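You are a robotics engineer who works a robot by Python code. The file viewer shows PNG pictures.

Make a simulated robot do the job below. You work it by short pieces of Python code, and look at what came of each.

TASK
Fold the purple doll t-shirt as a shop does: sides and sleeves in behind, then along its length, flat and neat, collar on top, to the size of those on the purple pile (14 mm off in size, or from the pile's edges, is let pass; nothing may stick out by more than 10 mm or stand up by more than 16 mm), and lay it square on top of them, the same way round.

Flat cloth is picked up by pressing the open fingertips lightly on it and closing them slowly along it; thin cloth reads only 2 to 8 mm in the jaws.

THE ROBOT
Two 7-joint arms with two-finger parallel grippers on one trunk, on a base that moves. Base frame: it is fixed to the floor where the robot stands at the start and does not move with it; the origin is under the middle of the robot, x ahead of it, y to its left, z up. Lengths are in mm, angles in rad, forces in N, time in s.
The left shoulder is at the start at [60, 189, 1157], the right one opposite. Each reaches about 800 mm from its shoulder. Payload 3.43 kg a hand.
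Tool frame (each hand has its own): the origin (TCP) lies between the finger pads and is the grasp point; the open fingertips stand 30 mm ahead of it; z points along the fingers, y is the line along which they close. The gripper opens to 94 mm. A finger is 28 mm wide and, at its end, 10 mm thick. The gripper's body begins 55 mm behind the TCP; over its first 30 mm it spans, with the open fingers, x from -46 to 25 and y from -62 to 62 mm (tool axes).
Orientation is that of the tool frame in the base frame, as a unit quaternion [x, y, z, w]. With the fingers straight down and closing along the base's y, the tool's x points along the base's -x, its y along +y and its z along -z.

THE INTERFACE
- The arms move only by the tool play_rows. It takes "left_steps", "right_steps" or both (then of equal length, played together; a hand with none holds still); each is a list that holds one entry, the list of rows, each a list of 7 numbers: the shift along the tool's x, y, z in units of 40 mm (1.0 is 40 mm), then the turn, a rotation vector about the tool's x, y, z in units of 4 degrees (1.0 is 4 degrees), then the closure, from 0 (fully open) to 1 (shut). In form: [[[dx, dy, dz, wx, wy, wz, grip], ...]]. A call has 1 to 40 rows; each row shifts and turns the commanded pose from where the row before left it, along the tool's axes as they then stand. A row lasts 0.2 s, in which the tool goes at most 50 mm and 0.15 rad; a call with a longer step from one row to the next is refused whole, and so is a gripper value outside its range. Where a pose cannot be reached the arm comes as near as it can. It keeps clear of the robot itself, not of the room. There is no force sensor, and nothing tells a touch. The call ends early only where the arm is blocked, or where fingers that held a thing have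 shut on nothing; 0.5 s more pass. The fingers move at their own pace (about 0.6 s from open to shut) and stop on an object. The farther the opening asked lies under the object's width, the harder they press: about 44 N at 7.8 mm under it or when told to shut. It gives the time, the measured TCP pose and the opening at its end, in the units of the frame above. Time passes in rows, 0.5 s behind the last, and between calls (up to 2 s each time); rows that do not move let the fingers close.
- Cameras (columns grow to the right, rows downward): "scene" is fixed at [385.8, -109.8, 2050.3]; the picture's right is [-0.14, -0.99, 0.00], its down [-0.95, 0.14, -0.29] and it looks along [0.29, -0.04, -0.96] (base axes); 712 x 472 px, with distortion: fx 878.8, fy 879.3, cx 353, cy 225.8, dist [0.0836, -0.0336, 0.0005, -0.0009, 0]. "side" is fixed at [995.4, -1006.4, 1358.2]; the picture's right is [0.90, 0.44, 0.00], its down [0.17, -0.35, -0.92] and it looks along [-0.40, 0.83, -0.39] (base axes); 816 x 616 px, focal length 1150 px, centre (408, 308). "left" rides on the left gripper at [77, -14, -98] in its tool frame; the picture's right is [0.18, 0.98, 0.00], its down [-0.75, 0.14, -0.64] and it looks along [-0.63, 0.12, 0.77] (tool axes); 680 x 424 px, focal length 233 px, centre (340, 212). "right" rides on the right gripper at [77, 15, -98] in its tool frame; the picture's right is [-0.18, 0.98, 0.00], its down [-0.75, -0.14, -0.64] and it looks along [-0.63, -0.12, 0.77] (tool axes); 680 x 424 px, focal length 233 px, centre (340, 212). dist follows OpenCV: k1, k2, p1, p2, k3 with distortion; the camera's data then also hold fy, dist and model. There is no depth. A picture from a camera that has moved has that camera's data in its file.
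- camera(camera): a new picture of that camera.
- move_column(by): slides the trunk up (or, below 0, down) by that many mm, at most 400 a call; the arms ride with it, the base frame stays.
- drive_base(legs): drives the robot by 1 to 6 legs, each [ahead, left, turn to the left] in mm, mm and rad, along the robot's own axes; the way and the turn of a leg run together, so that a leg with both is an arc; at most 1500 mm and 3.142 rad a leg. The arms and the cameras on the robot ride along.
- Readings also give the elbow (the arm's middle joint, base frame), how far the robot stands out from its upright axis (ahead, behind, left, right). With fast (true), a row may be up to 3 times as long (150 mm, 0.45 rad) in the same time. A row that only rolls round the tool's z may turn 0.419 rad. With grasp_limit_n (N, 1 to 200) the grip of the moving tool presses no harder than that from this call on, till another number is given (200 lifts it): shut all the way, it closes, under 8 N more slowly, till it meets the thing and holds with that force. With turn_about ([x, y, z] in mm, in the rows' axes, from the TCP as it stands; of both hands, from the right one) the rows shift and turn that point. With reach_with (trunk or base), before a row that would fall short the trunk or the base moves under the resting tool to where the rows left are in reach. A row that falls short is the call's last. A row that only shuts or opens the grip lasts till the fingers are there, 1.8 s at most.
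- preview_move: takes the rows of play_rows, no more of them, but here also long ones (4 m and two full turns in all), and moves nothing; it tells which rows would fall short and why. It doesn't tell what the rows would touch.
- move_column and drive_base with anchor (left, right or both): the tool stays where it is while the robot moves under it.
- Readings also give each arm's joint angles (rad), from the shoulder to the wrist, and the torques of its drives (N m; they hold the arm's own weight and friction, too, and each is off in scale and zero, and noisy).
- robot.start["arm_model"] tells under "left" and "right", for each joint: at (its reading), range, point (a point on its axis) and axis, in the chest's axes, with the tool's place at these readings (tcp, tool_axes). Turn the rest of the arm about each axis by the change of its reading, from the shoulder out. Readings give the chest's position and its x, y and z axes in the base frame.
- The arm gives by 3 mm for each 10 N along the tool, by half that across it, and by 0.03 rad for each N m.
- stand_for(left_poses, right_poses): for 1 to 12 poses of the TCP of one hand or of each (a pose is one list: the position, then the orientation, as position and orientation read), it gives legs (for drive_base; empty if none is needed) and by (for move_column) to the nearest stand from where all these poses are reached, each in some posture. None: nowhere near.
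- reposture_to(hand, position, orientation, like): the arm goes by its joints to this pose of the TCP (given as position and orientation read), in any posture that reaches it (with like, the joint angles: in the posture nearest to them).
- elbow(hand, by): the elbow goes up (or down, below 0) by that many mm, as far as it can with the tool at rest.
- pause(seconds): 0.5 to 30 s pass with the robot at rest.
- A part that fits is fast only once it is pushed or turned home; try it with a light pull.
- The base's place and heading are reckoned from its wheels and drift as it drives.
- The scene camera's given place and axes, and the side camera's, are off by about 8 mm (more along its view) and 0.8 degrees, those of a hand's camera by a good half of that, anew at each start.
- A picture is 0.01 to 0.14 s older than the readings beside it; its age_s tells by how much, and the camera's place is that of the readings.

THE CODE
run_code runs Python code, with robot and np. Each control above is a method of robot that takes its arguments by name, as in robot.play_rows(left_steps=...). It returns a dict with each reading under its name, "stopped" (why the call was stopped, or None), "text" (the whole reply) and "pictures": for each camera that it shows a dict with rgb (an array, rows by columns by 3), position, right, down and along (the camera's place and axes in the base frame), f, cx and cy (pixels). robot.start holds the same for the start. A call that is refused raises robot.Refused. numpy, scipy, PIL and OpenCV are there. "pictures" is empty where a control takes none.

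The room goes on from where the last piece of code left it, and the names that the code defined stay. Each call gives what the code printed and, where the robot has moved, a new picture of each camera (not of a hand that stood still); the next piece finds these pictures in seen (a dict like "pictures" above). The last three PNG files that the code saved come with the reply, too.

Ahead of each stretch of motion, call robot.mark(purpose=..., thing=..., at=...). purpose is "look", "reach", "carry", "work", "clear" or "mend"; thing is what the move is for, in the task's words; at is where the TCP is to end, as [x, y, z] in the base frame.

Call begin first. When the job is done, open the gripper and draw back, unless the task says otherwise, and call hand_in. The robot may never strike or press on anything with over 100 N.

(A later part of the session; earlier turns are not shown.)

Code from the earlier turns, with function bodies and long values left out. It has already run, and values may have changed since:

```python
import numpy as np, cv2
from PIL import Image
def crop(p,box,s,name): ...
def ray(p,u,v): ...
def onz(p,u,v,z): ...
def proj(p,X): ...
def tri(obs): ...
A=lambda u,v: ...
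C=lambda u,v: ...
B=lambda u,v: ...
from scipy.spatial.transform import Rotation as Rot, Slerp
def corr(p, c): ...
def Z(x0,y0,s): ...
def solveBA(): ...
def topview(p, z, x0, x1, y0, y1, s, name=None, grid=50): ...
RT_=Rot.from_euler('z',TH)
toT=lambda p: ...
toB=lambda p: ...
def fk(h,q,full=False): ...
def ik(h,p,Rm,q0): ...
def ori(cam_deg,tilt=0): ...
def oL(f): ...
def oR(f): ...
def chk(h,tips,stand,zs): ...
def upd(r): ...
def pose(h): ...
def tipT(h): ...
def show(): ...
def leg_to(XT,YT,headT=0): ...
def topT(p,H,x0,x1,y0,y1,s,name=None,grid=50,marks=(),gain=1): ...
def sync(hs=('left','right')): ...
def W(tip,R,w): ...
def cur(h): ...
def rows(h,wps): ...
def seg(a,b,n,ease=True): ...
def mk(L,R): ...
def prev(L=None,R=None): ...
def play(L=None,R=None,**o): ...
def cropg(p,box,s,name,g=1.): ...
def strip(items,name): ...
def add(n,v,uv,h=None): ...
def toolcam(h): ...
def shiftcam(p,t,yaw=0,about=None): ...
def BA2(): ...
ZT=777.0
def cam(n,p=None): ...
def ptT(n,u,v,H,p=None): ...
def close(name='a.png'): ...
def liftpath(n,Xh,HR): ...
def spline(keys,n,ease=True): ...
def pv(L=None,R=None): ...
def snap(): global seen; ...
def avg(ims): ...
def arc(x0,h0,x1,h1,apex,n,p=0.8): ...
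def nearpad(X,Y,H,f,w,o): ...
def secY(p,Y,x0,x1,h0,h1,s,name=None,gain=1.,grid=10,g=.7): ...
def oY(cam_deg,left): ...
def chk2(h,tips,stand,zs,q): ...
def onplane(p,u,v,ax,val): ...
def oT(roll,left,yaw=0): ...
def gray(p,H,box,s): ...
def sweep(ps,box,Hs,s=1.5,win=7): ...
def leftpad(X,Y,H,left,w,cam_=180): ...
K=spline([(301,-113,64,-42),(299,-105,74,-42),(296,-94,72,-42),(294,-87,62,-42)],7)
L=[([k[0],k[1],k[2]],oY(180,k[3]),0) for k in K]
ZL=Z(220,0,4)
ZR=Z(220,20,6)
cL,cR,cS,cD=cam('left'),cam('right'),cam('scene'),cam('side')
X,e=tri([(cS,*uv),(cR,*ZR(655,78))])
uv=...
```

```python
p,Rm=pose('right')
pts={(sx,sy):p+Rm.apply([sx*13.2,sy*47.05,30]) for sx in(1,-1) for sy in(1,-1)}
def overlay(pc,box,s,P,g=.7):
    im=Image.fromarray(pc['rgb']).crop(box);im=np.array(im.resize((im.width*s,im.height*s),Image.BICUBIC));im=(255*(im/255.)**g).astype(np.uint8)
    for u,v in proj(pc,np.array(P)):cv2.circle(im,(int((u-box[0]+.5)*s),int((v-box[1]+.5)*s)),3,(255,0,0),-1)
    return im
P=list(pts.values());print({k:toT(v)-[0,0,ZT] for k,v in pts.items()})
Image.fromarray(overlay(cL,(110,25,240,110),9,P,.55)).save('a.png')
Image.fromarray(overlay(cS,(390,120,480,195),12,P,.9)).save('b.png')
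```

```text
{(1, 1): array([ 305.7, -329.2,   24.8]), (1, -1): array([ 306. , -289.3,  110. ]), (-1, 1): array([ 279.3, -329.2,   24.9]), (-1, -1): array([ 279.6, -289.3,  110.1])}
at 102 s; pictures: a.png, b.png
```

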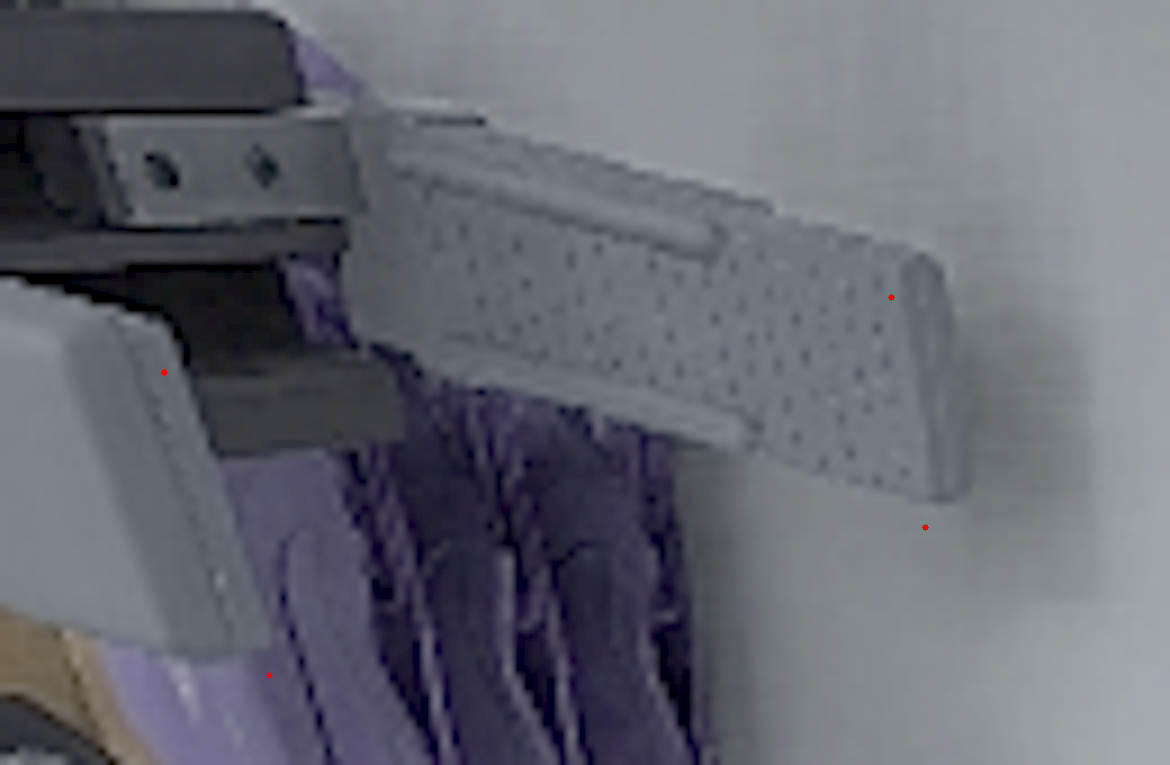

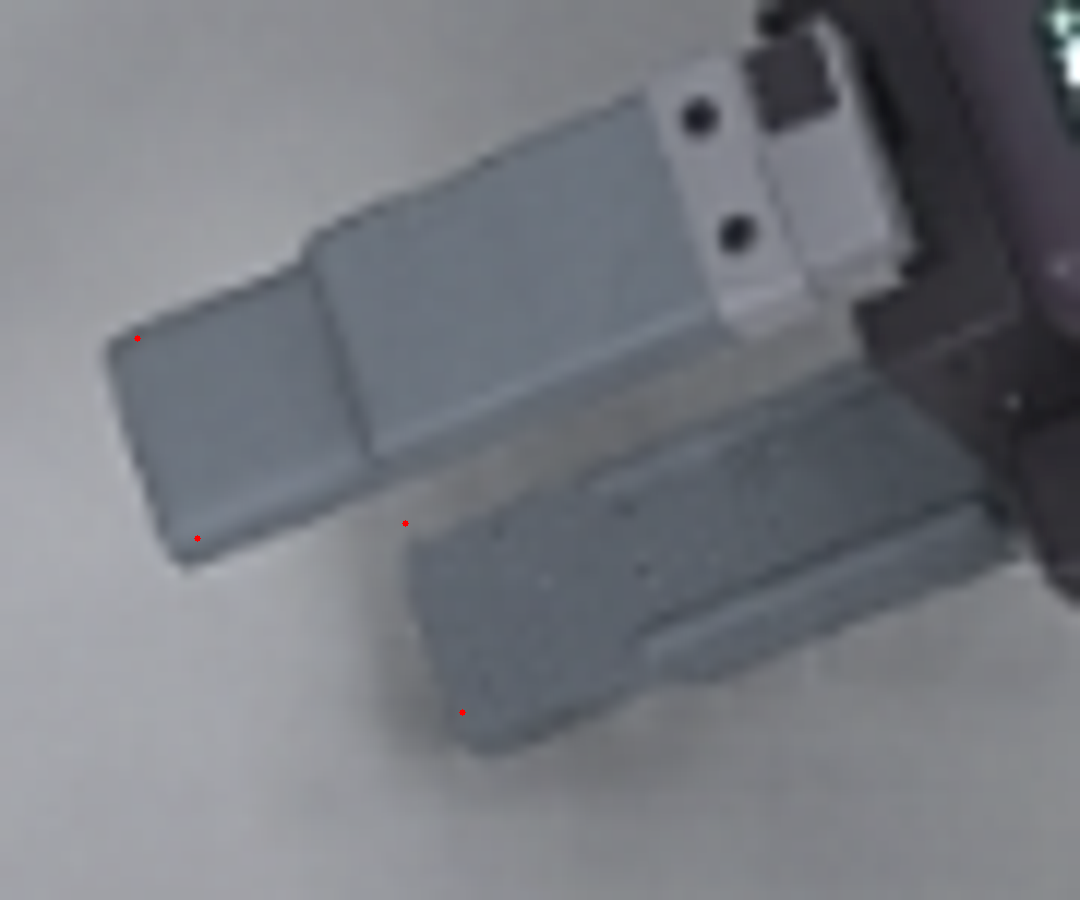

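```python
def lowpad(X,Y,H,tilt,w,roll=0,yaw=0,g=None):
    """right hand, pointing left; pose with the lower finger's pad edge at X,Y,H"""
    Rk=oT(roll,tilt,yaw);y=Rk.apply([0,1,0]);up=-y if y[2]<0 else y
    return (np.array([X,Y,H])+up*w/2,Rk,w if g is None else g)
KR=spline([(-330,23.5,65),(-280,15,63),(-240,10,60),(-214,8.7,60)],10)
R=[lowpad(295,k[0],k[1],k[2],94) for k in KR]
def oLh(tw,lean): return Rot.from_euler('y',-tw,degrees=True)*oY(180,-lean)
L=seg(cur('left'),([294,-85,60],oLh(28,45),0),10)
if pv(L,R):
    r=play(L,R);show();snap()
    cropg(seen['left'],(200,0,540,280),4,'a.png',.5)
    cropg(seen['right'],(180,0,520,260),4,'b.png',.7)
```

```text
every row is in reach
left meas-cmd [-1.6  0.8  2.6] ang [-0.   0.   0.3]
right meas-cmd [-1.6 -2.3  3.8] ang [-0.8 -0.3 -0.2]
left tip [292.5 -84.1  62.6] z [0.335, -0.706, -0.624] x [-0.883, -0.004, -0.469] open 3.5 q [0.782, 1.121, 0.904, 0.948, 1.114, 0.962, -2.021] tq [0.36, -11.62, -5.59, -1.58, 0.24, 0.98, -0.07]
right tip [ 293.6 -193.    52.8] z [0.006, 0.859, -0.512] x [1.0, -0.004, 0.005] open 93.4 q [-0.424, 1.543, 0.225, 1.319, -1.166, -1.011, -1.518] tq [-3.61, -12.89, -6.67, -1.78, 0.09, -0.91, 0.01]
base [458.9, -361.4, 0.113] chest [461.6, -359.9, 1279.1] t 104.4
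at 104 s; pictures: scene, right, left, side, a.png, b.png
```

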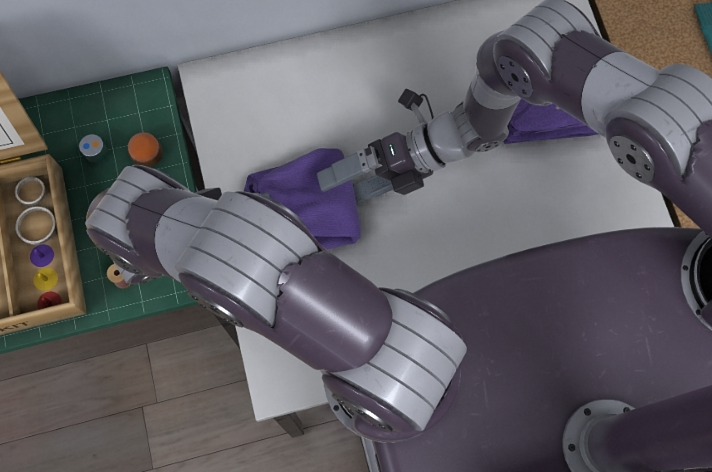

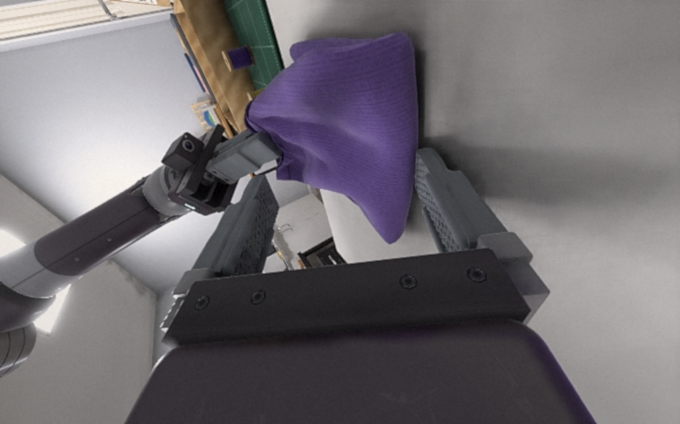

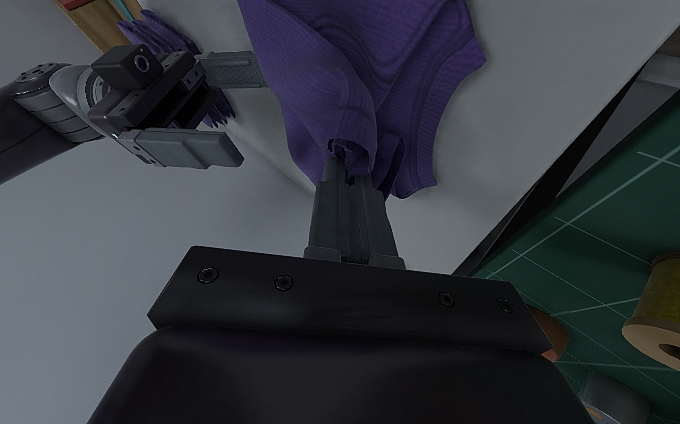

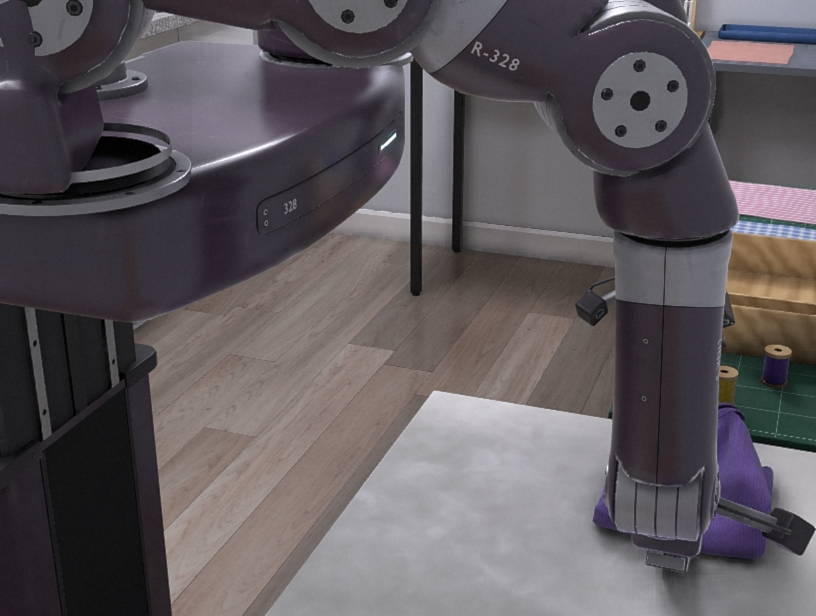

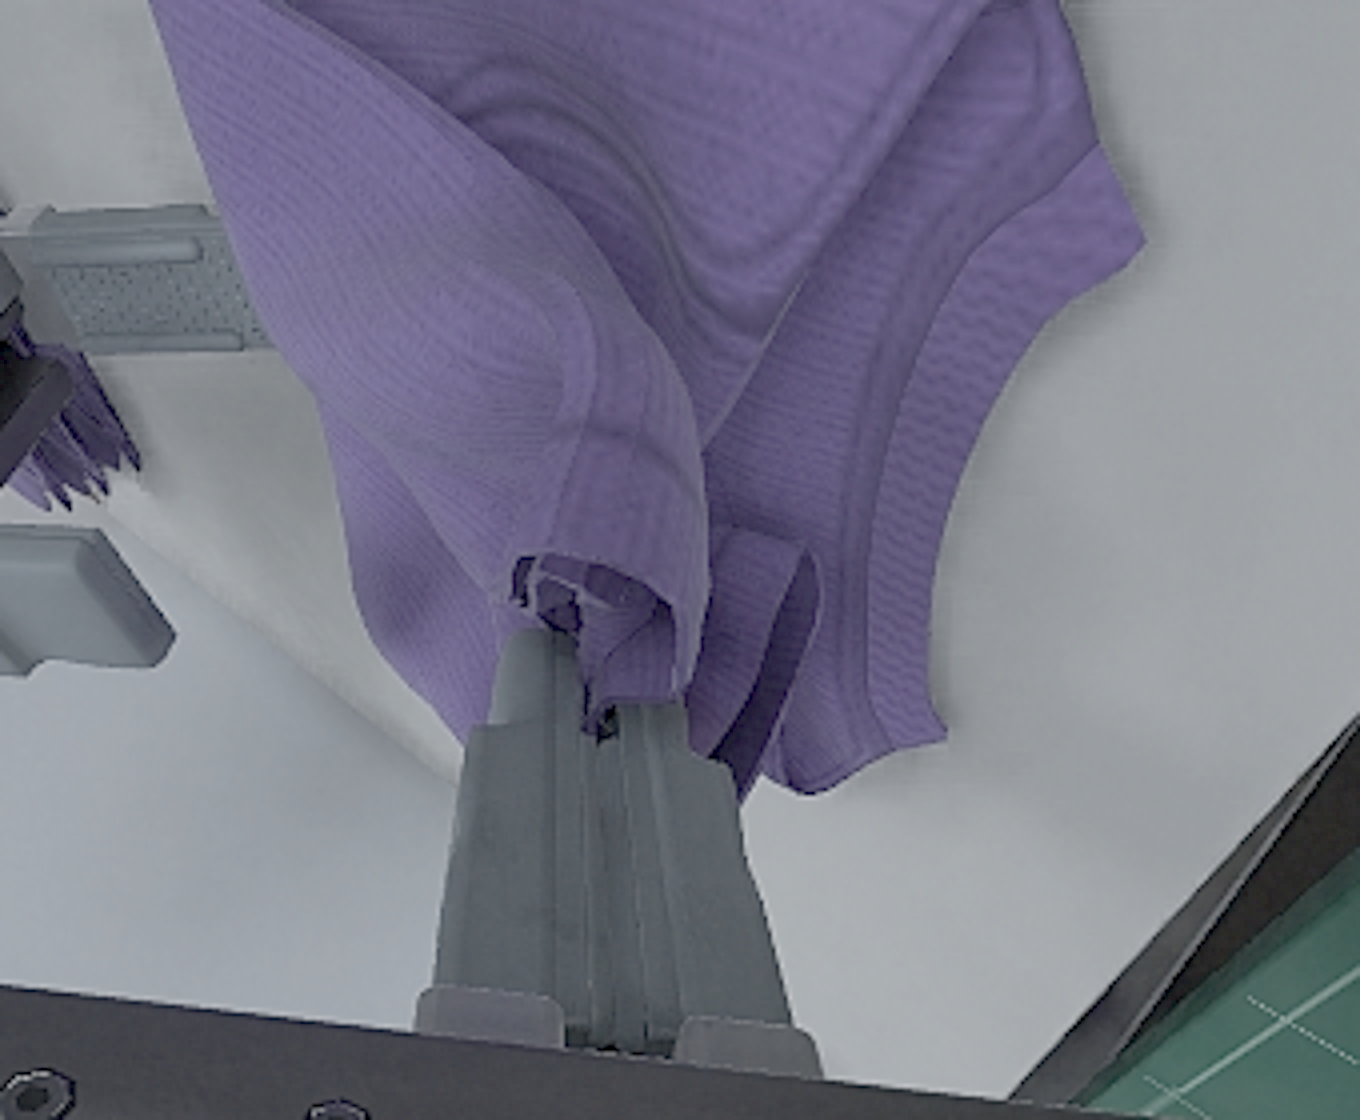

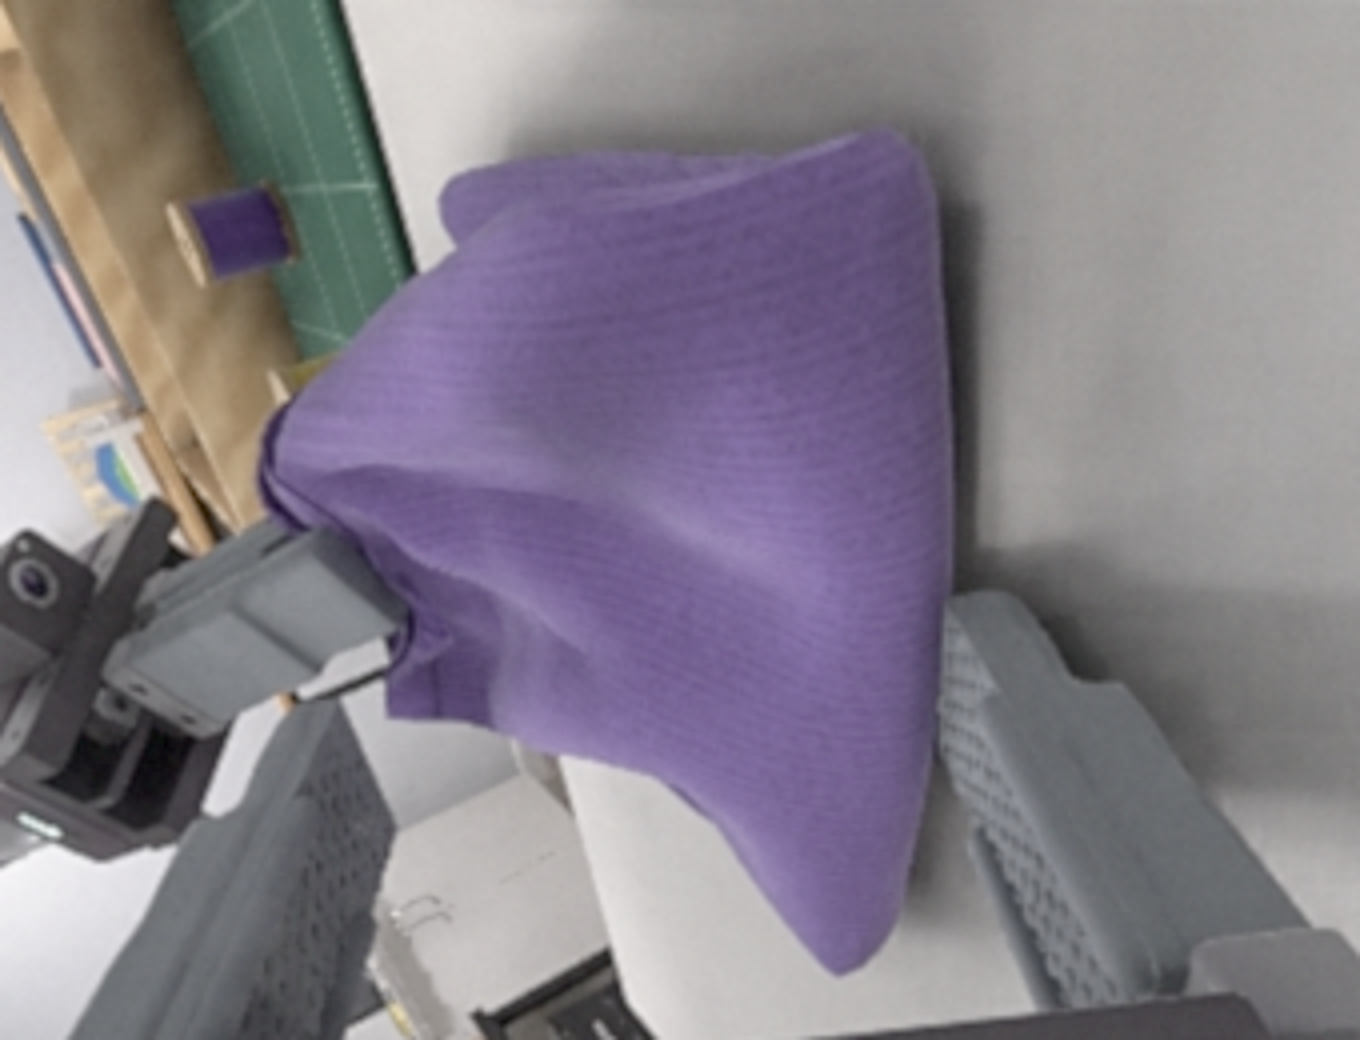

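```python
K=spline([(294,-85,60,28),(291,-86,46,24),(285,-88,32,16)],7)
L=[([k[0],k[1],k[2]],oLh(k[3],45),0) for k in K]
R=[lowpad(295,-214.5,10.8,60,94)]*7
if pv(L,R):
    r=play(L,R);show();snap()
    cropg(seen['left'],(160,0,540,280),3,'a.png',.5)
    cropg(seen['right'],(180,0,520,260),4,'b.png',.7)
    topT(cam('scene'),15,190,400,-260,-20,5,'c.png',grid=20,gain=1.3)
```

```text
every row is in reach
left meas-cmd [-1.7  1.9  2.5] ang [ 0.4 -0.1  0.1]
right meas-cmd [-1.9  1.   1.9] ang [-0.1 -0.3 -0.1]
left tip [283.3 -86.   34.4] z [0.197, -0.702, -0.684] x [-0.961, 0.0, -0.277] open 3.5 q [0.731, 1.229, 0.798, 0.92, 0.969, 0.916, -1.74] tq [-0.24, -11.87, -4.95, -0.77, 0.12, 0.75, -0.06]
right tip [ 293.2 -190.1   53.4] z [0.004, 0.866, -0.501] x [1.0, -0.001, 0.005] open 93.8 q [-0.426, 1.55, 0.225, 1.311, -1.166, -1.026, -1.518] tq [-1.23, -12.68, -6.35, -1.22, -0.1, -0.9, 0.05]
base [458.9, -361.3, 0.113] chest [462.2, -358.1, 1279.3] t 106.0
at 106 s; pictures: scene, left, side, a.png, b.png, c.png
```

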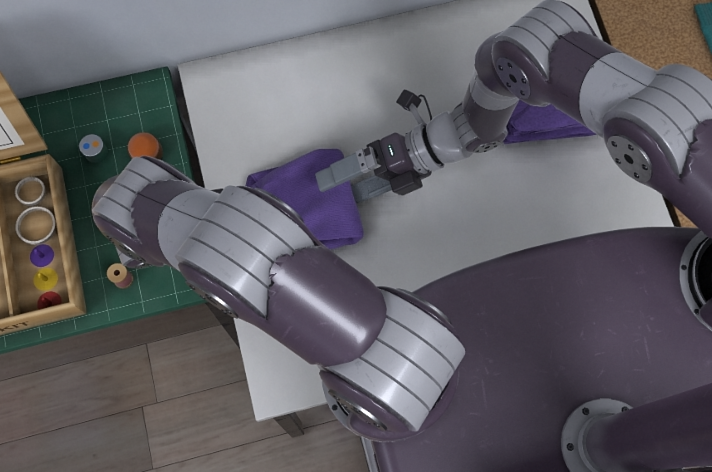

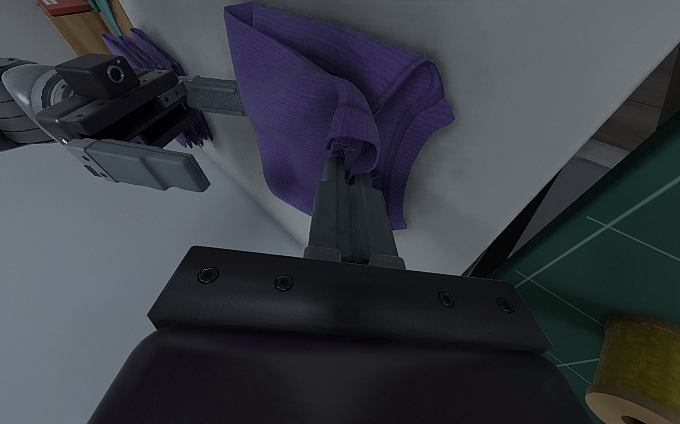

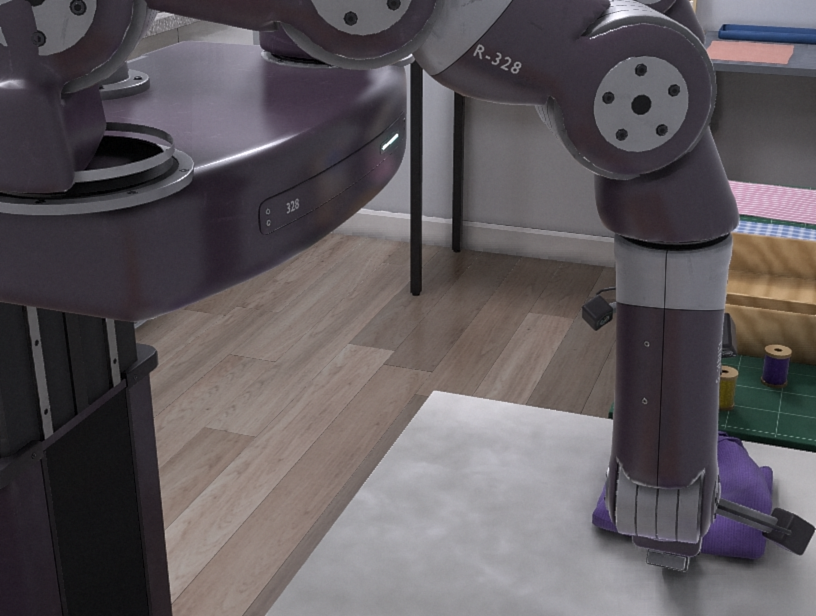

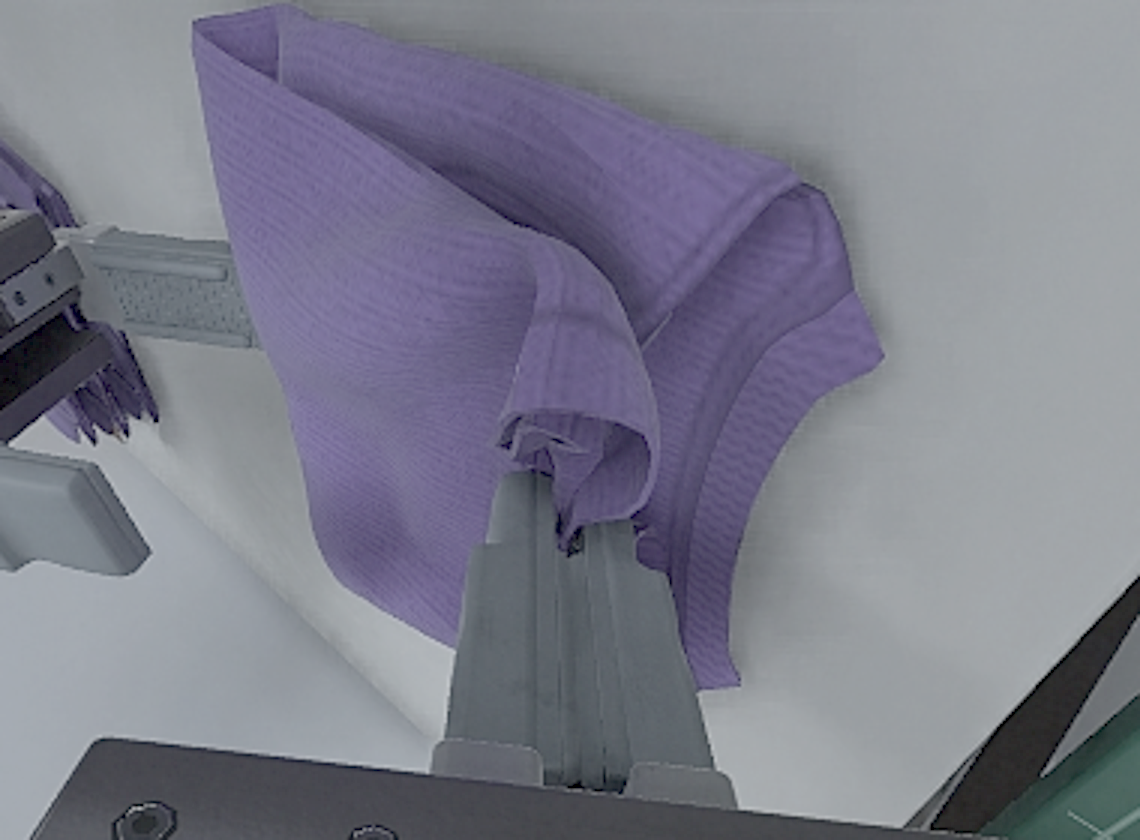

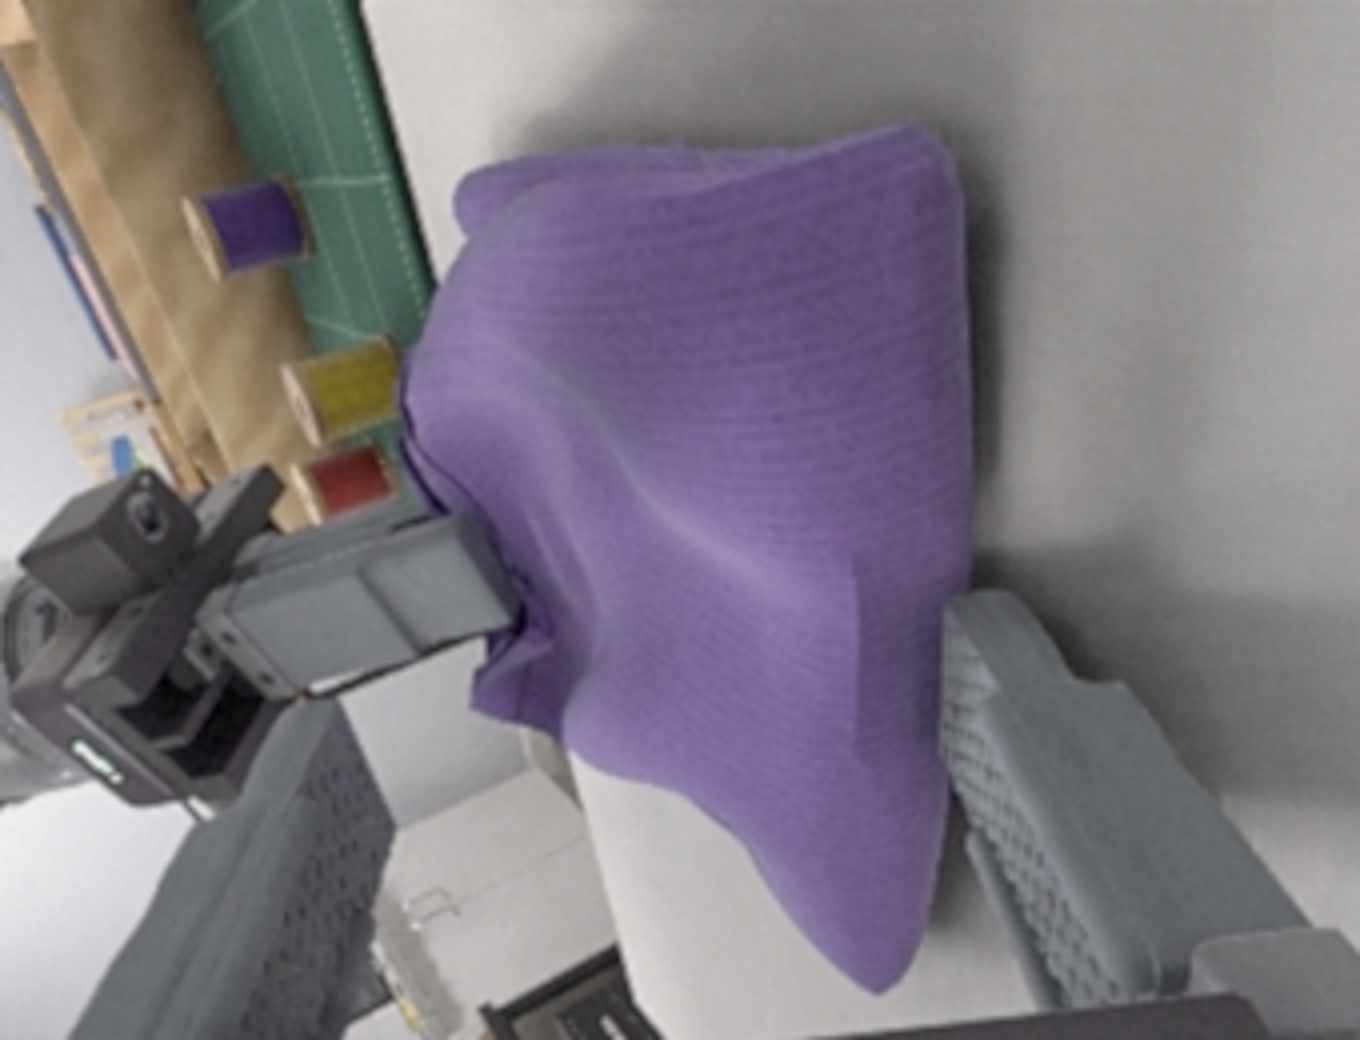

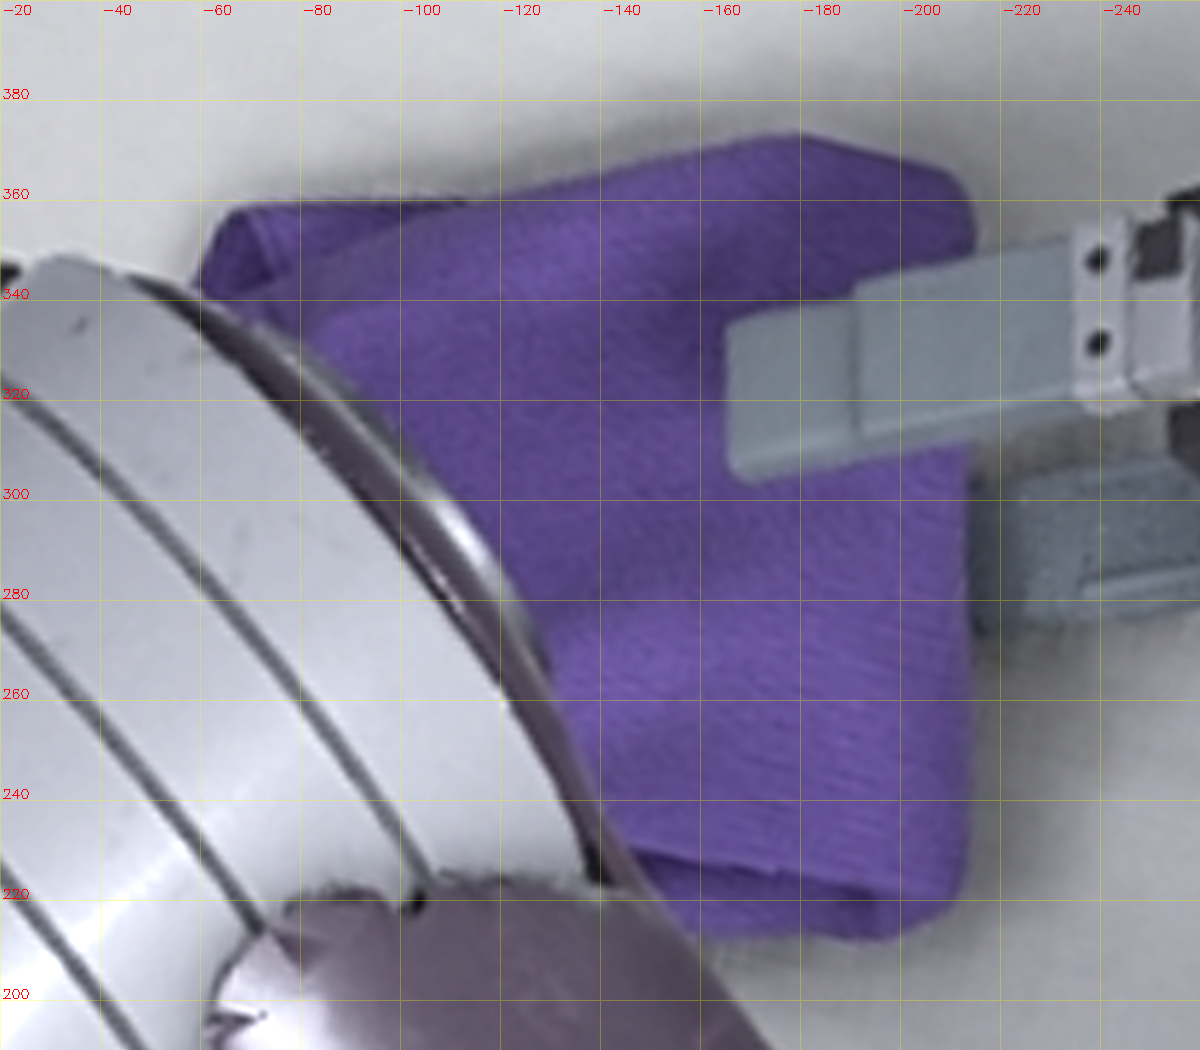

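```python
snap()
show()
from PIL import Image
Image.fromarray(seen['scene']['rgb']).save('a.png')
Image.fromarray(seen['side']['rgb']).save('b.png')
Image.fromarray(seen['right']['rgb']).save('c.png')
```

```text
left tip [283.3 -86.   34.4] z [0.197, -0.702, -0.684] x [-0.961, 0.0, -0.277] open 3.5 q [0.731, 1.229, 0.798, 0.92, 0.969, 0.916, -1.74] tq [-0.24, -11.87, -4.95, -0.77, 0.12, 0.75, -0.06]
right tip [ 293.2 -190.1   53.4] z [0.004, 0.866, -0.501] x [1.0, -0.001, 0.005] open 93.8 q [-0.426, 1.55, 0.225, 1.311, -1.166, -1.026, -1.518] tq [-1.23, -12.68, -6.35, -1.22, -0.1, -0.9, 0.05]
base [458.9, -361.3, 0.113] chest [462.2, -358.1, 1279.3] t 106.0
at 109 s; pictures: a.png, b.png, c.png
```

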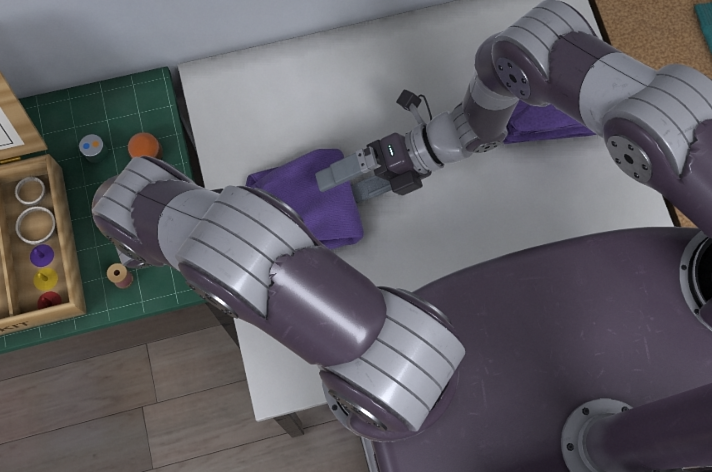

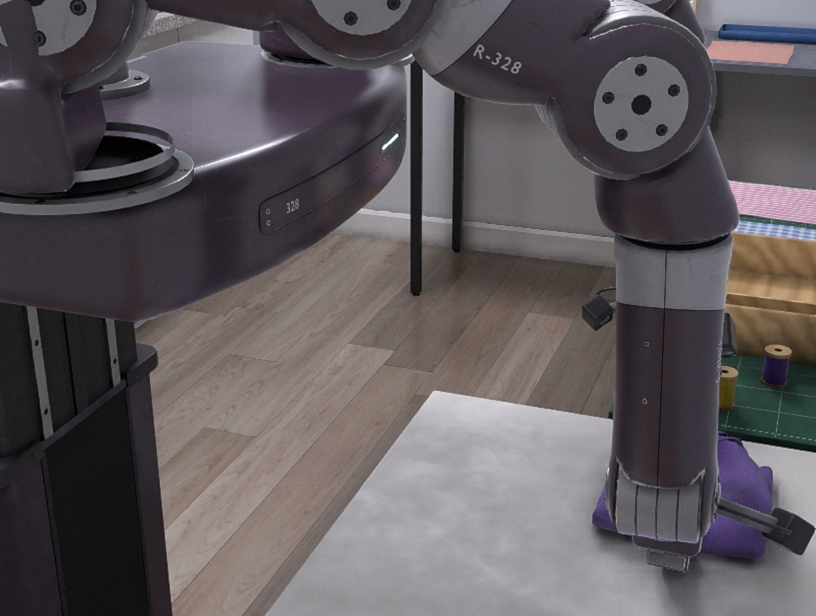

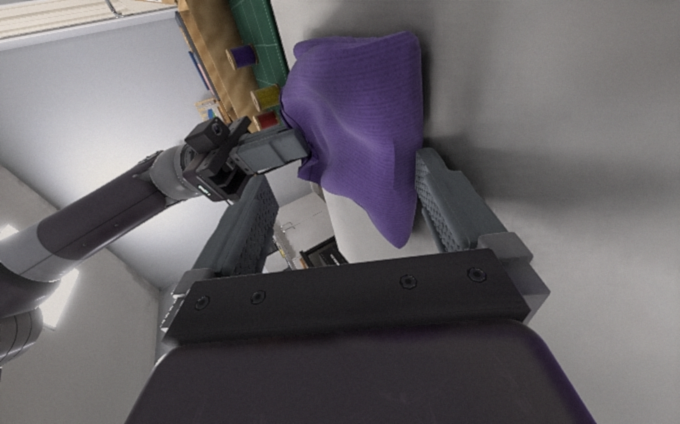

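```python
cropg(seen['right'],(250,10,490,270),4,'a.png',0.7)
cropg(seen['left'],(120,20,560,340),2.4,'b.png',0.7)
cropg(seen['scene'],(220,110,430,270),5,'c.png',0.7)
print(cur('left'),cur('right'))
```

```text
Traceback (most recent call last):
  File "code64", line 2, in <module>
    cropg(seen['left'],(120,20,560,340),2.4,'b.png',0.7)
    ~~~~~^^^^^^^^^^^^^^^^^^^^^^^^^^^^^^^^^^^^^^^^^^^^^^^
  File "code12", line 4, in cropg
    im=Image.fromarray(p['rgb']).crop(box); im=im.resize((im.width*s,im.height*s),Image.BICUBIC)
                                               ~~~~~~~~~^^^^^^^^^^^^^^^^^^^^^^^^^^^^^^^^^^^^^^^^
TypeError: 'float' object cannot be interpreted as an integer
at 109 s; pictures: a.png
```

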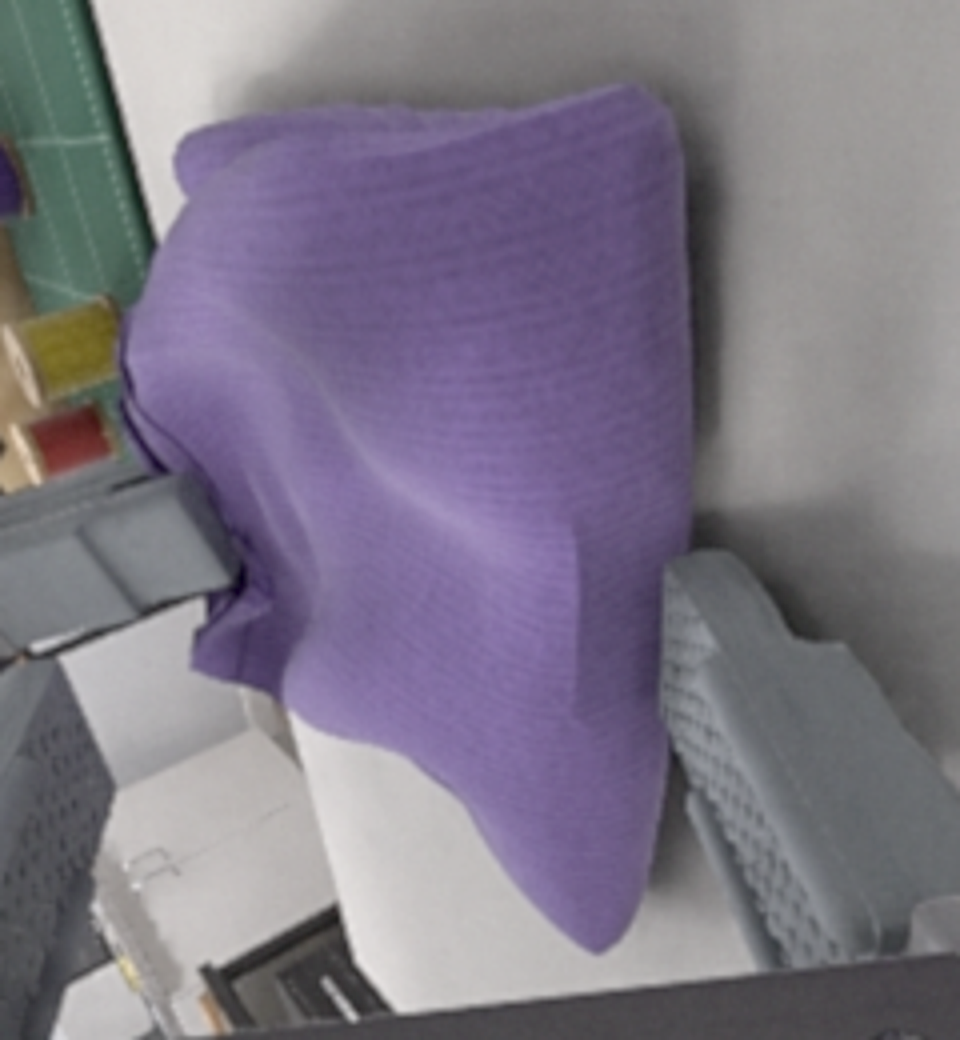

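```python
cropg(seen['left'],(120,20,560,340),3,'b.png',0.7)
cropg(seen['scene'],(220,110,430,270),5,'c.png',0.7)
topT(cam('scene'),15,180,420,-280,0,4,'a.png',grid=20,gain=1.3)
print(cur('left'),cur('right'))
```

```text
(array([285., -88.,  32.]), Rotation.from_matrix(array([[-1. ,  0.2,  0.2],
                            [ 0. ,  0.7, -0.7],
                            [-0.3, -0.7, -0.7]])), 0.0) (array([ 295. , -191. ,   51.5]), Rotation.from_matrix(array([[ 1. , -0. ,  0. ],
                            [-0. , -0.5,  0.9],
                            [-0. , -0.9, -0.5]])), 94.0)
at 109 s; pictures: b.png, c.png, a.png
```

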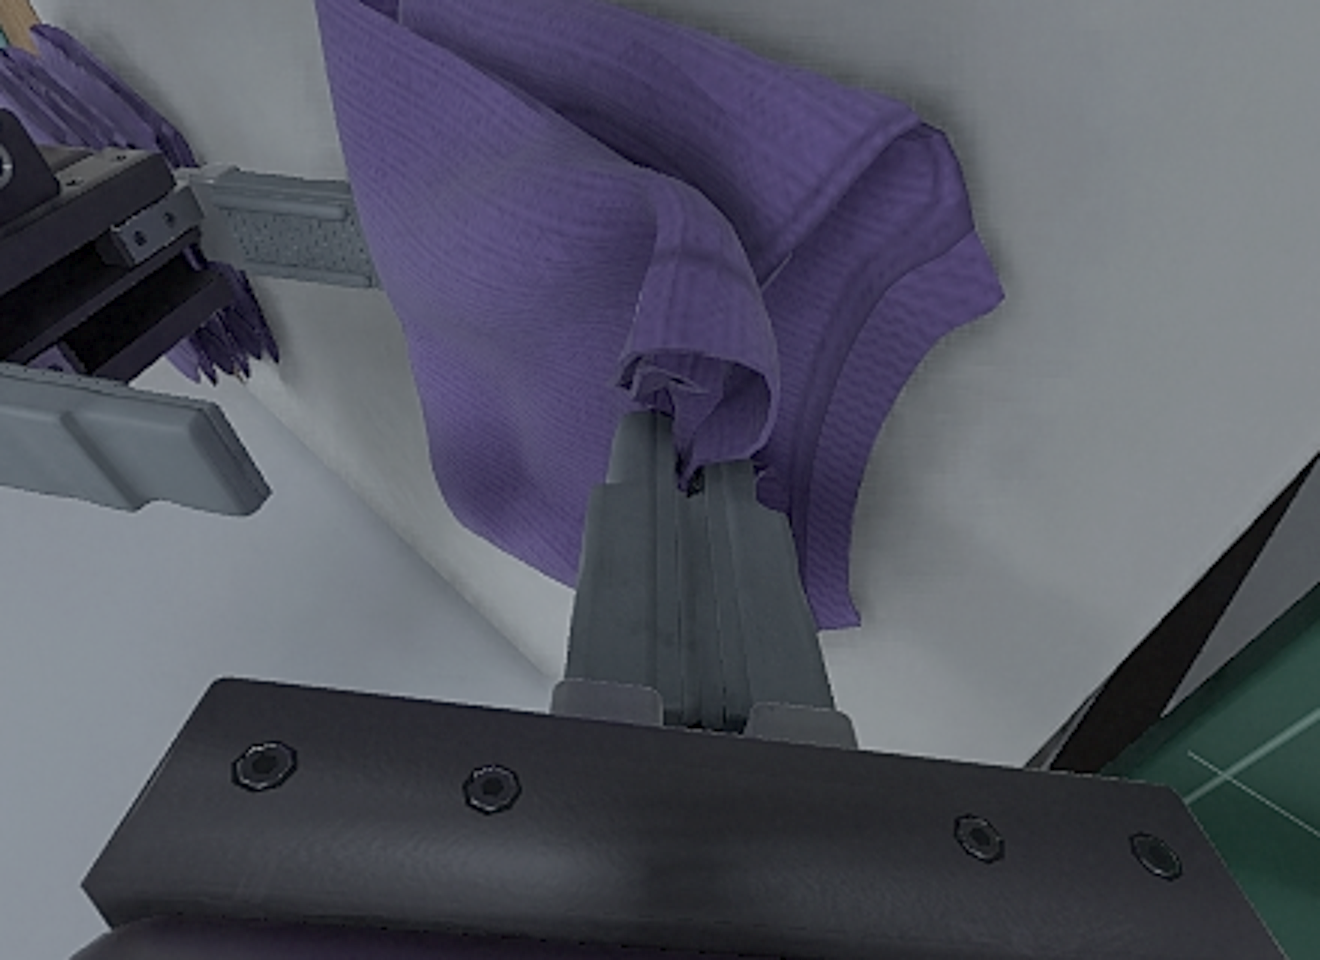

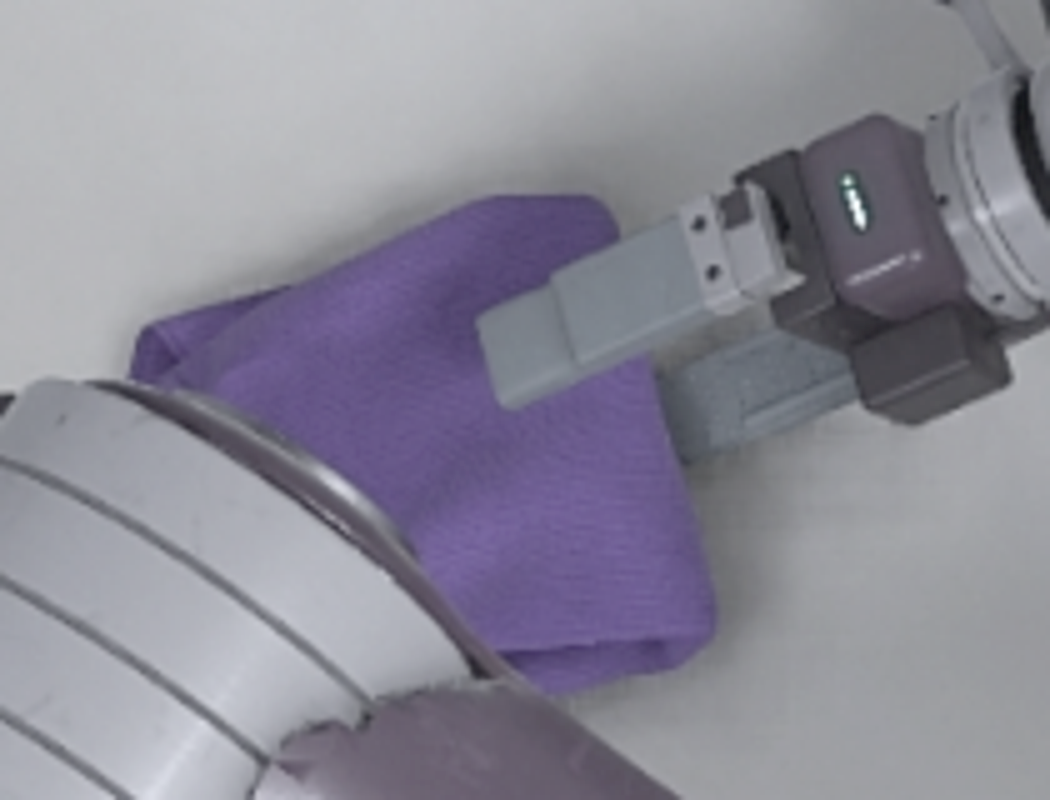

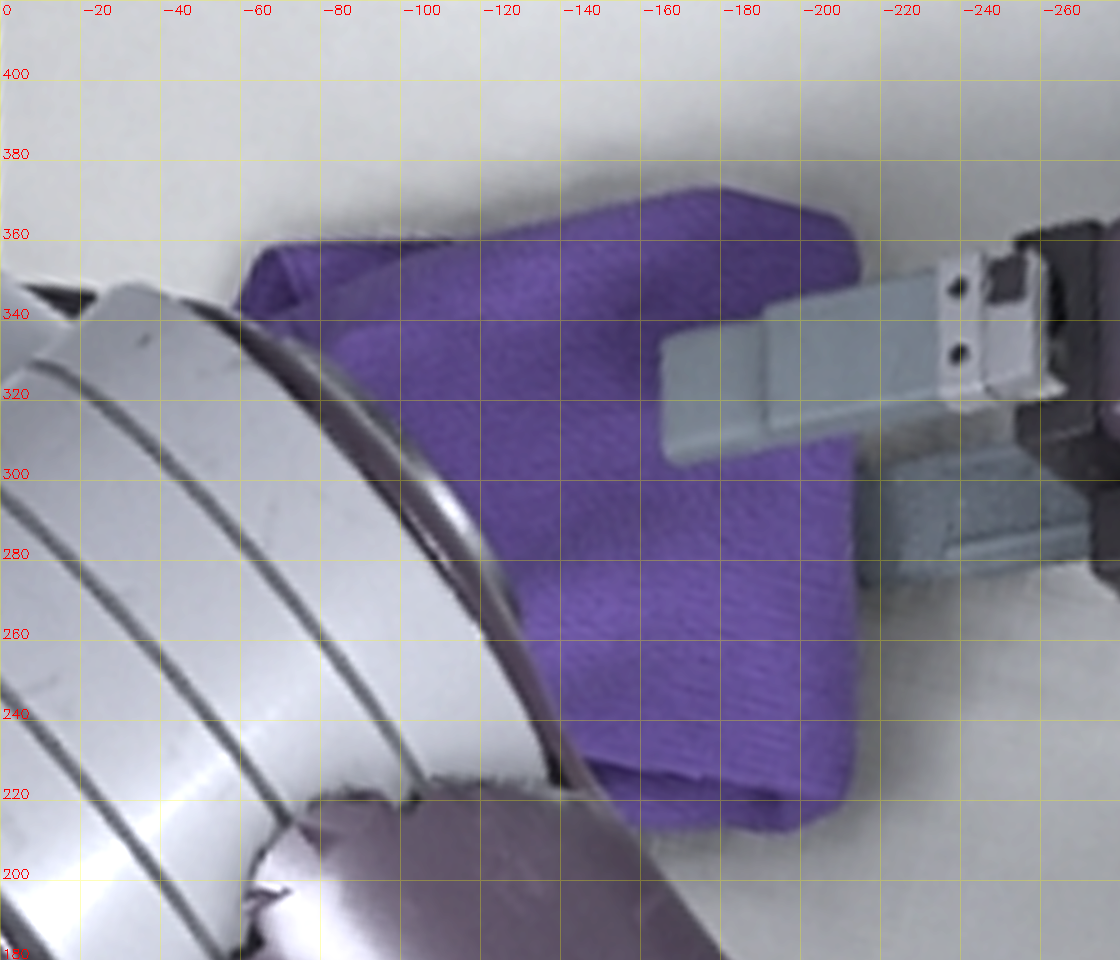

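```python
Rr=[]
n=9
for i in range(1,n+1):
    u=i/n; e=u*u*(3-2*u)
    t=60+(28-60)*e; w=94+(60-94)*e
    u0=(i-1)/n; e0=u0*u0*(3-2*u0); g=94+(60-94)*e0
    Y=-214.5-4*np.sin(np.pi*u)+1.0*e
    H=1.5+10*np.sin(np.radians(t))+0.6*(1-e)+2.0*np.sin(np.pi*u)
    Rr.append(lowpad(294,Y,H,t,w,g=g))
Rr.append(lowpad(294,-213.5,1.5+10*np.sin(np.radians(28)),28,60))
if pv(None,Rr):
    robot.mark(purpose='reach',thing='fold of the purple doll t-shirt',at=[float(x) for x in W(*Rr[-1])[0]])
    play(None,Rr)
snap();show()
cropg(seen['right'],(220,10,520,290),4,'a.png',0.7)
cropg(seen['left'],(120,20,460,280),4,'b.png',0.7)
topT(cam('scene'),15,180,420,-280,0,4,'c.png',grid=20,gain=1.3)
```

```text
every row is in reach
right meas-cmd [-1.   1.   2.1] ang [-0.1  0.1  0.1]
left tip [283.7 -86.2  34.3] z [0.195, -0.704, -0.683] x [-0.961, 0.001, -0.276] open 3.5 q [0.73, 1.229, 0.798, 0.92, 0.969, 0.918, -1.738] tq [0.23, -12.25, -5.23, -1.33, 0.23, 0.79, -0.02]
right tip [ 293.  -186.1   22.4] z [-0.002, 0.468, -0.883] x [1.0, 0.002, -0.001] open 58.4 q [-0.642, 1.459, 0.098, 1.375, -1.335, -0.398, -1.122] tq [-0.7, -15.31, -7.91, -2.22, 0.11, -0.63, -0.02]
base [458.9, -361.3, 0.113] chest [462.3, -357.7, 1279.2] t 112.1
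at 112 s; pictures: scene, right, side, a.png, b.png, c.png
```

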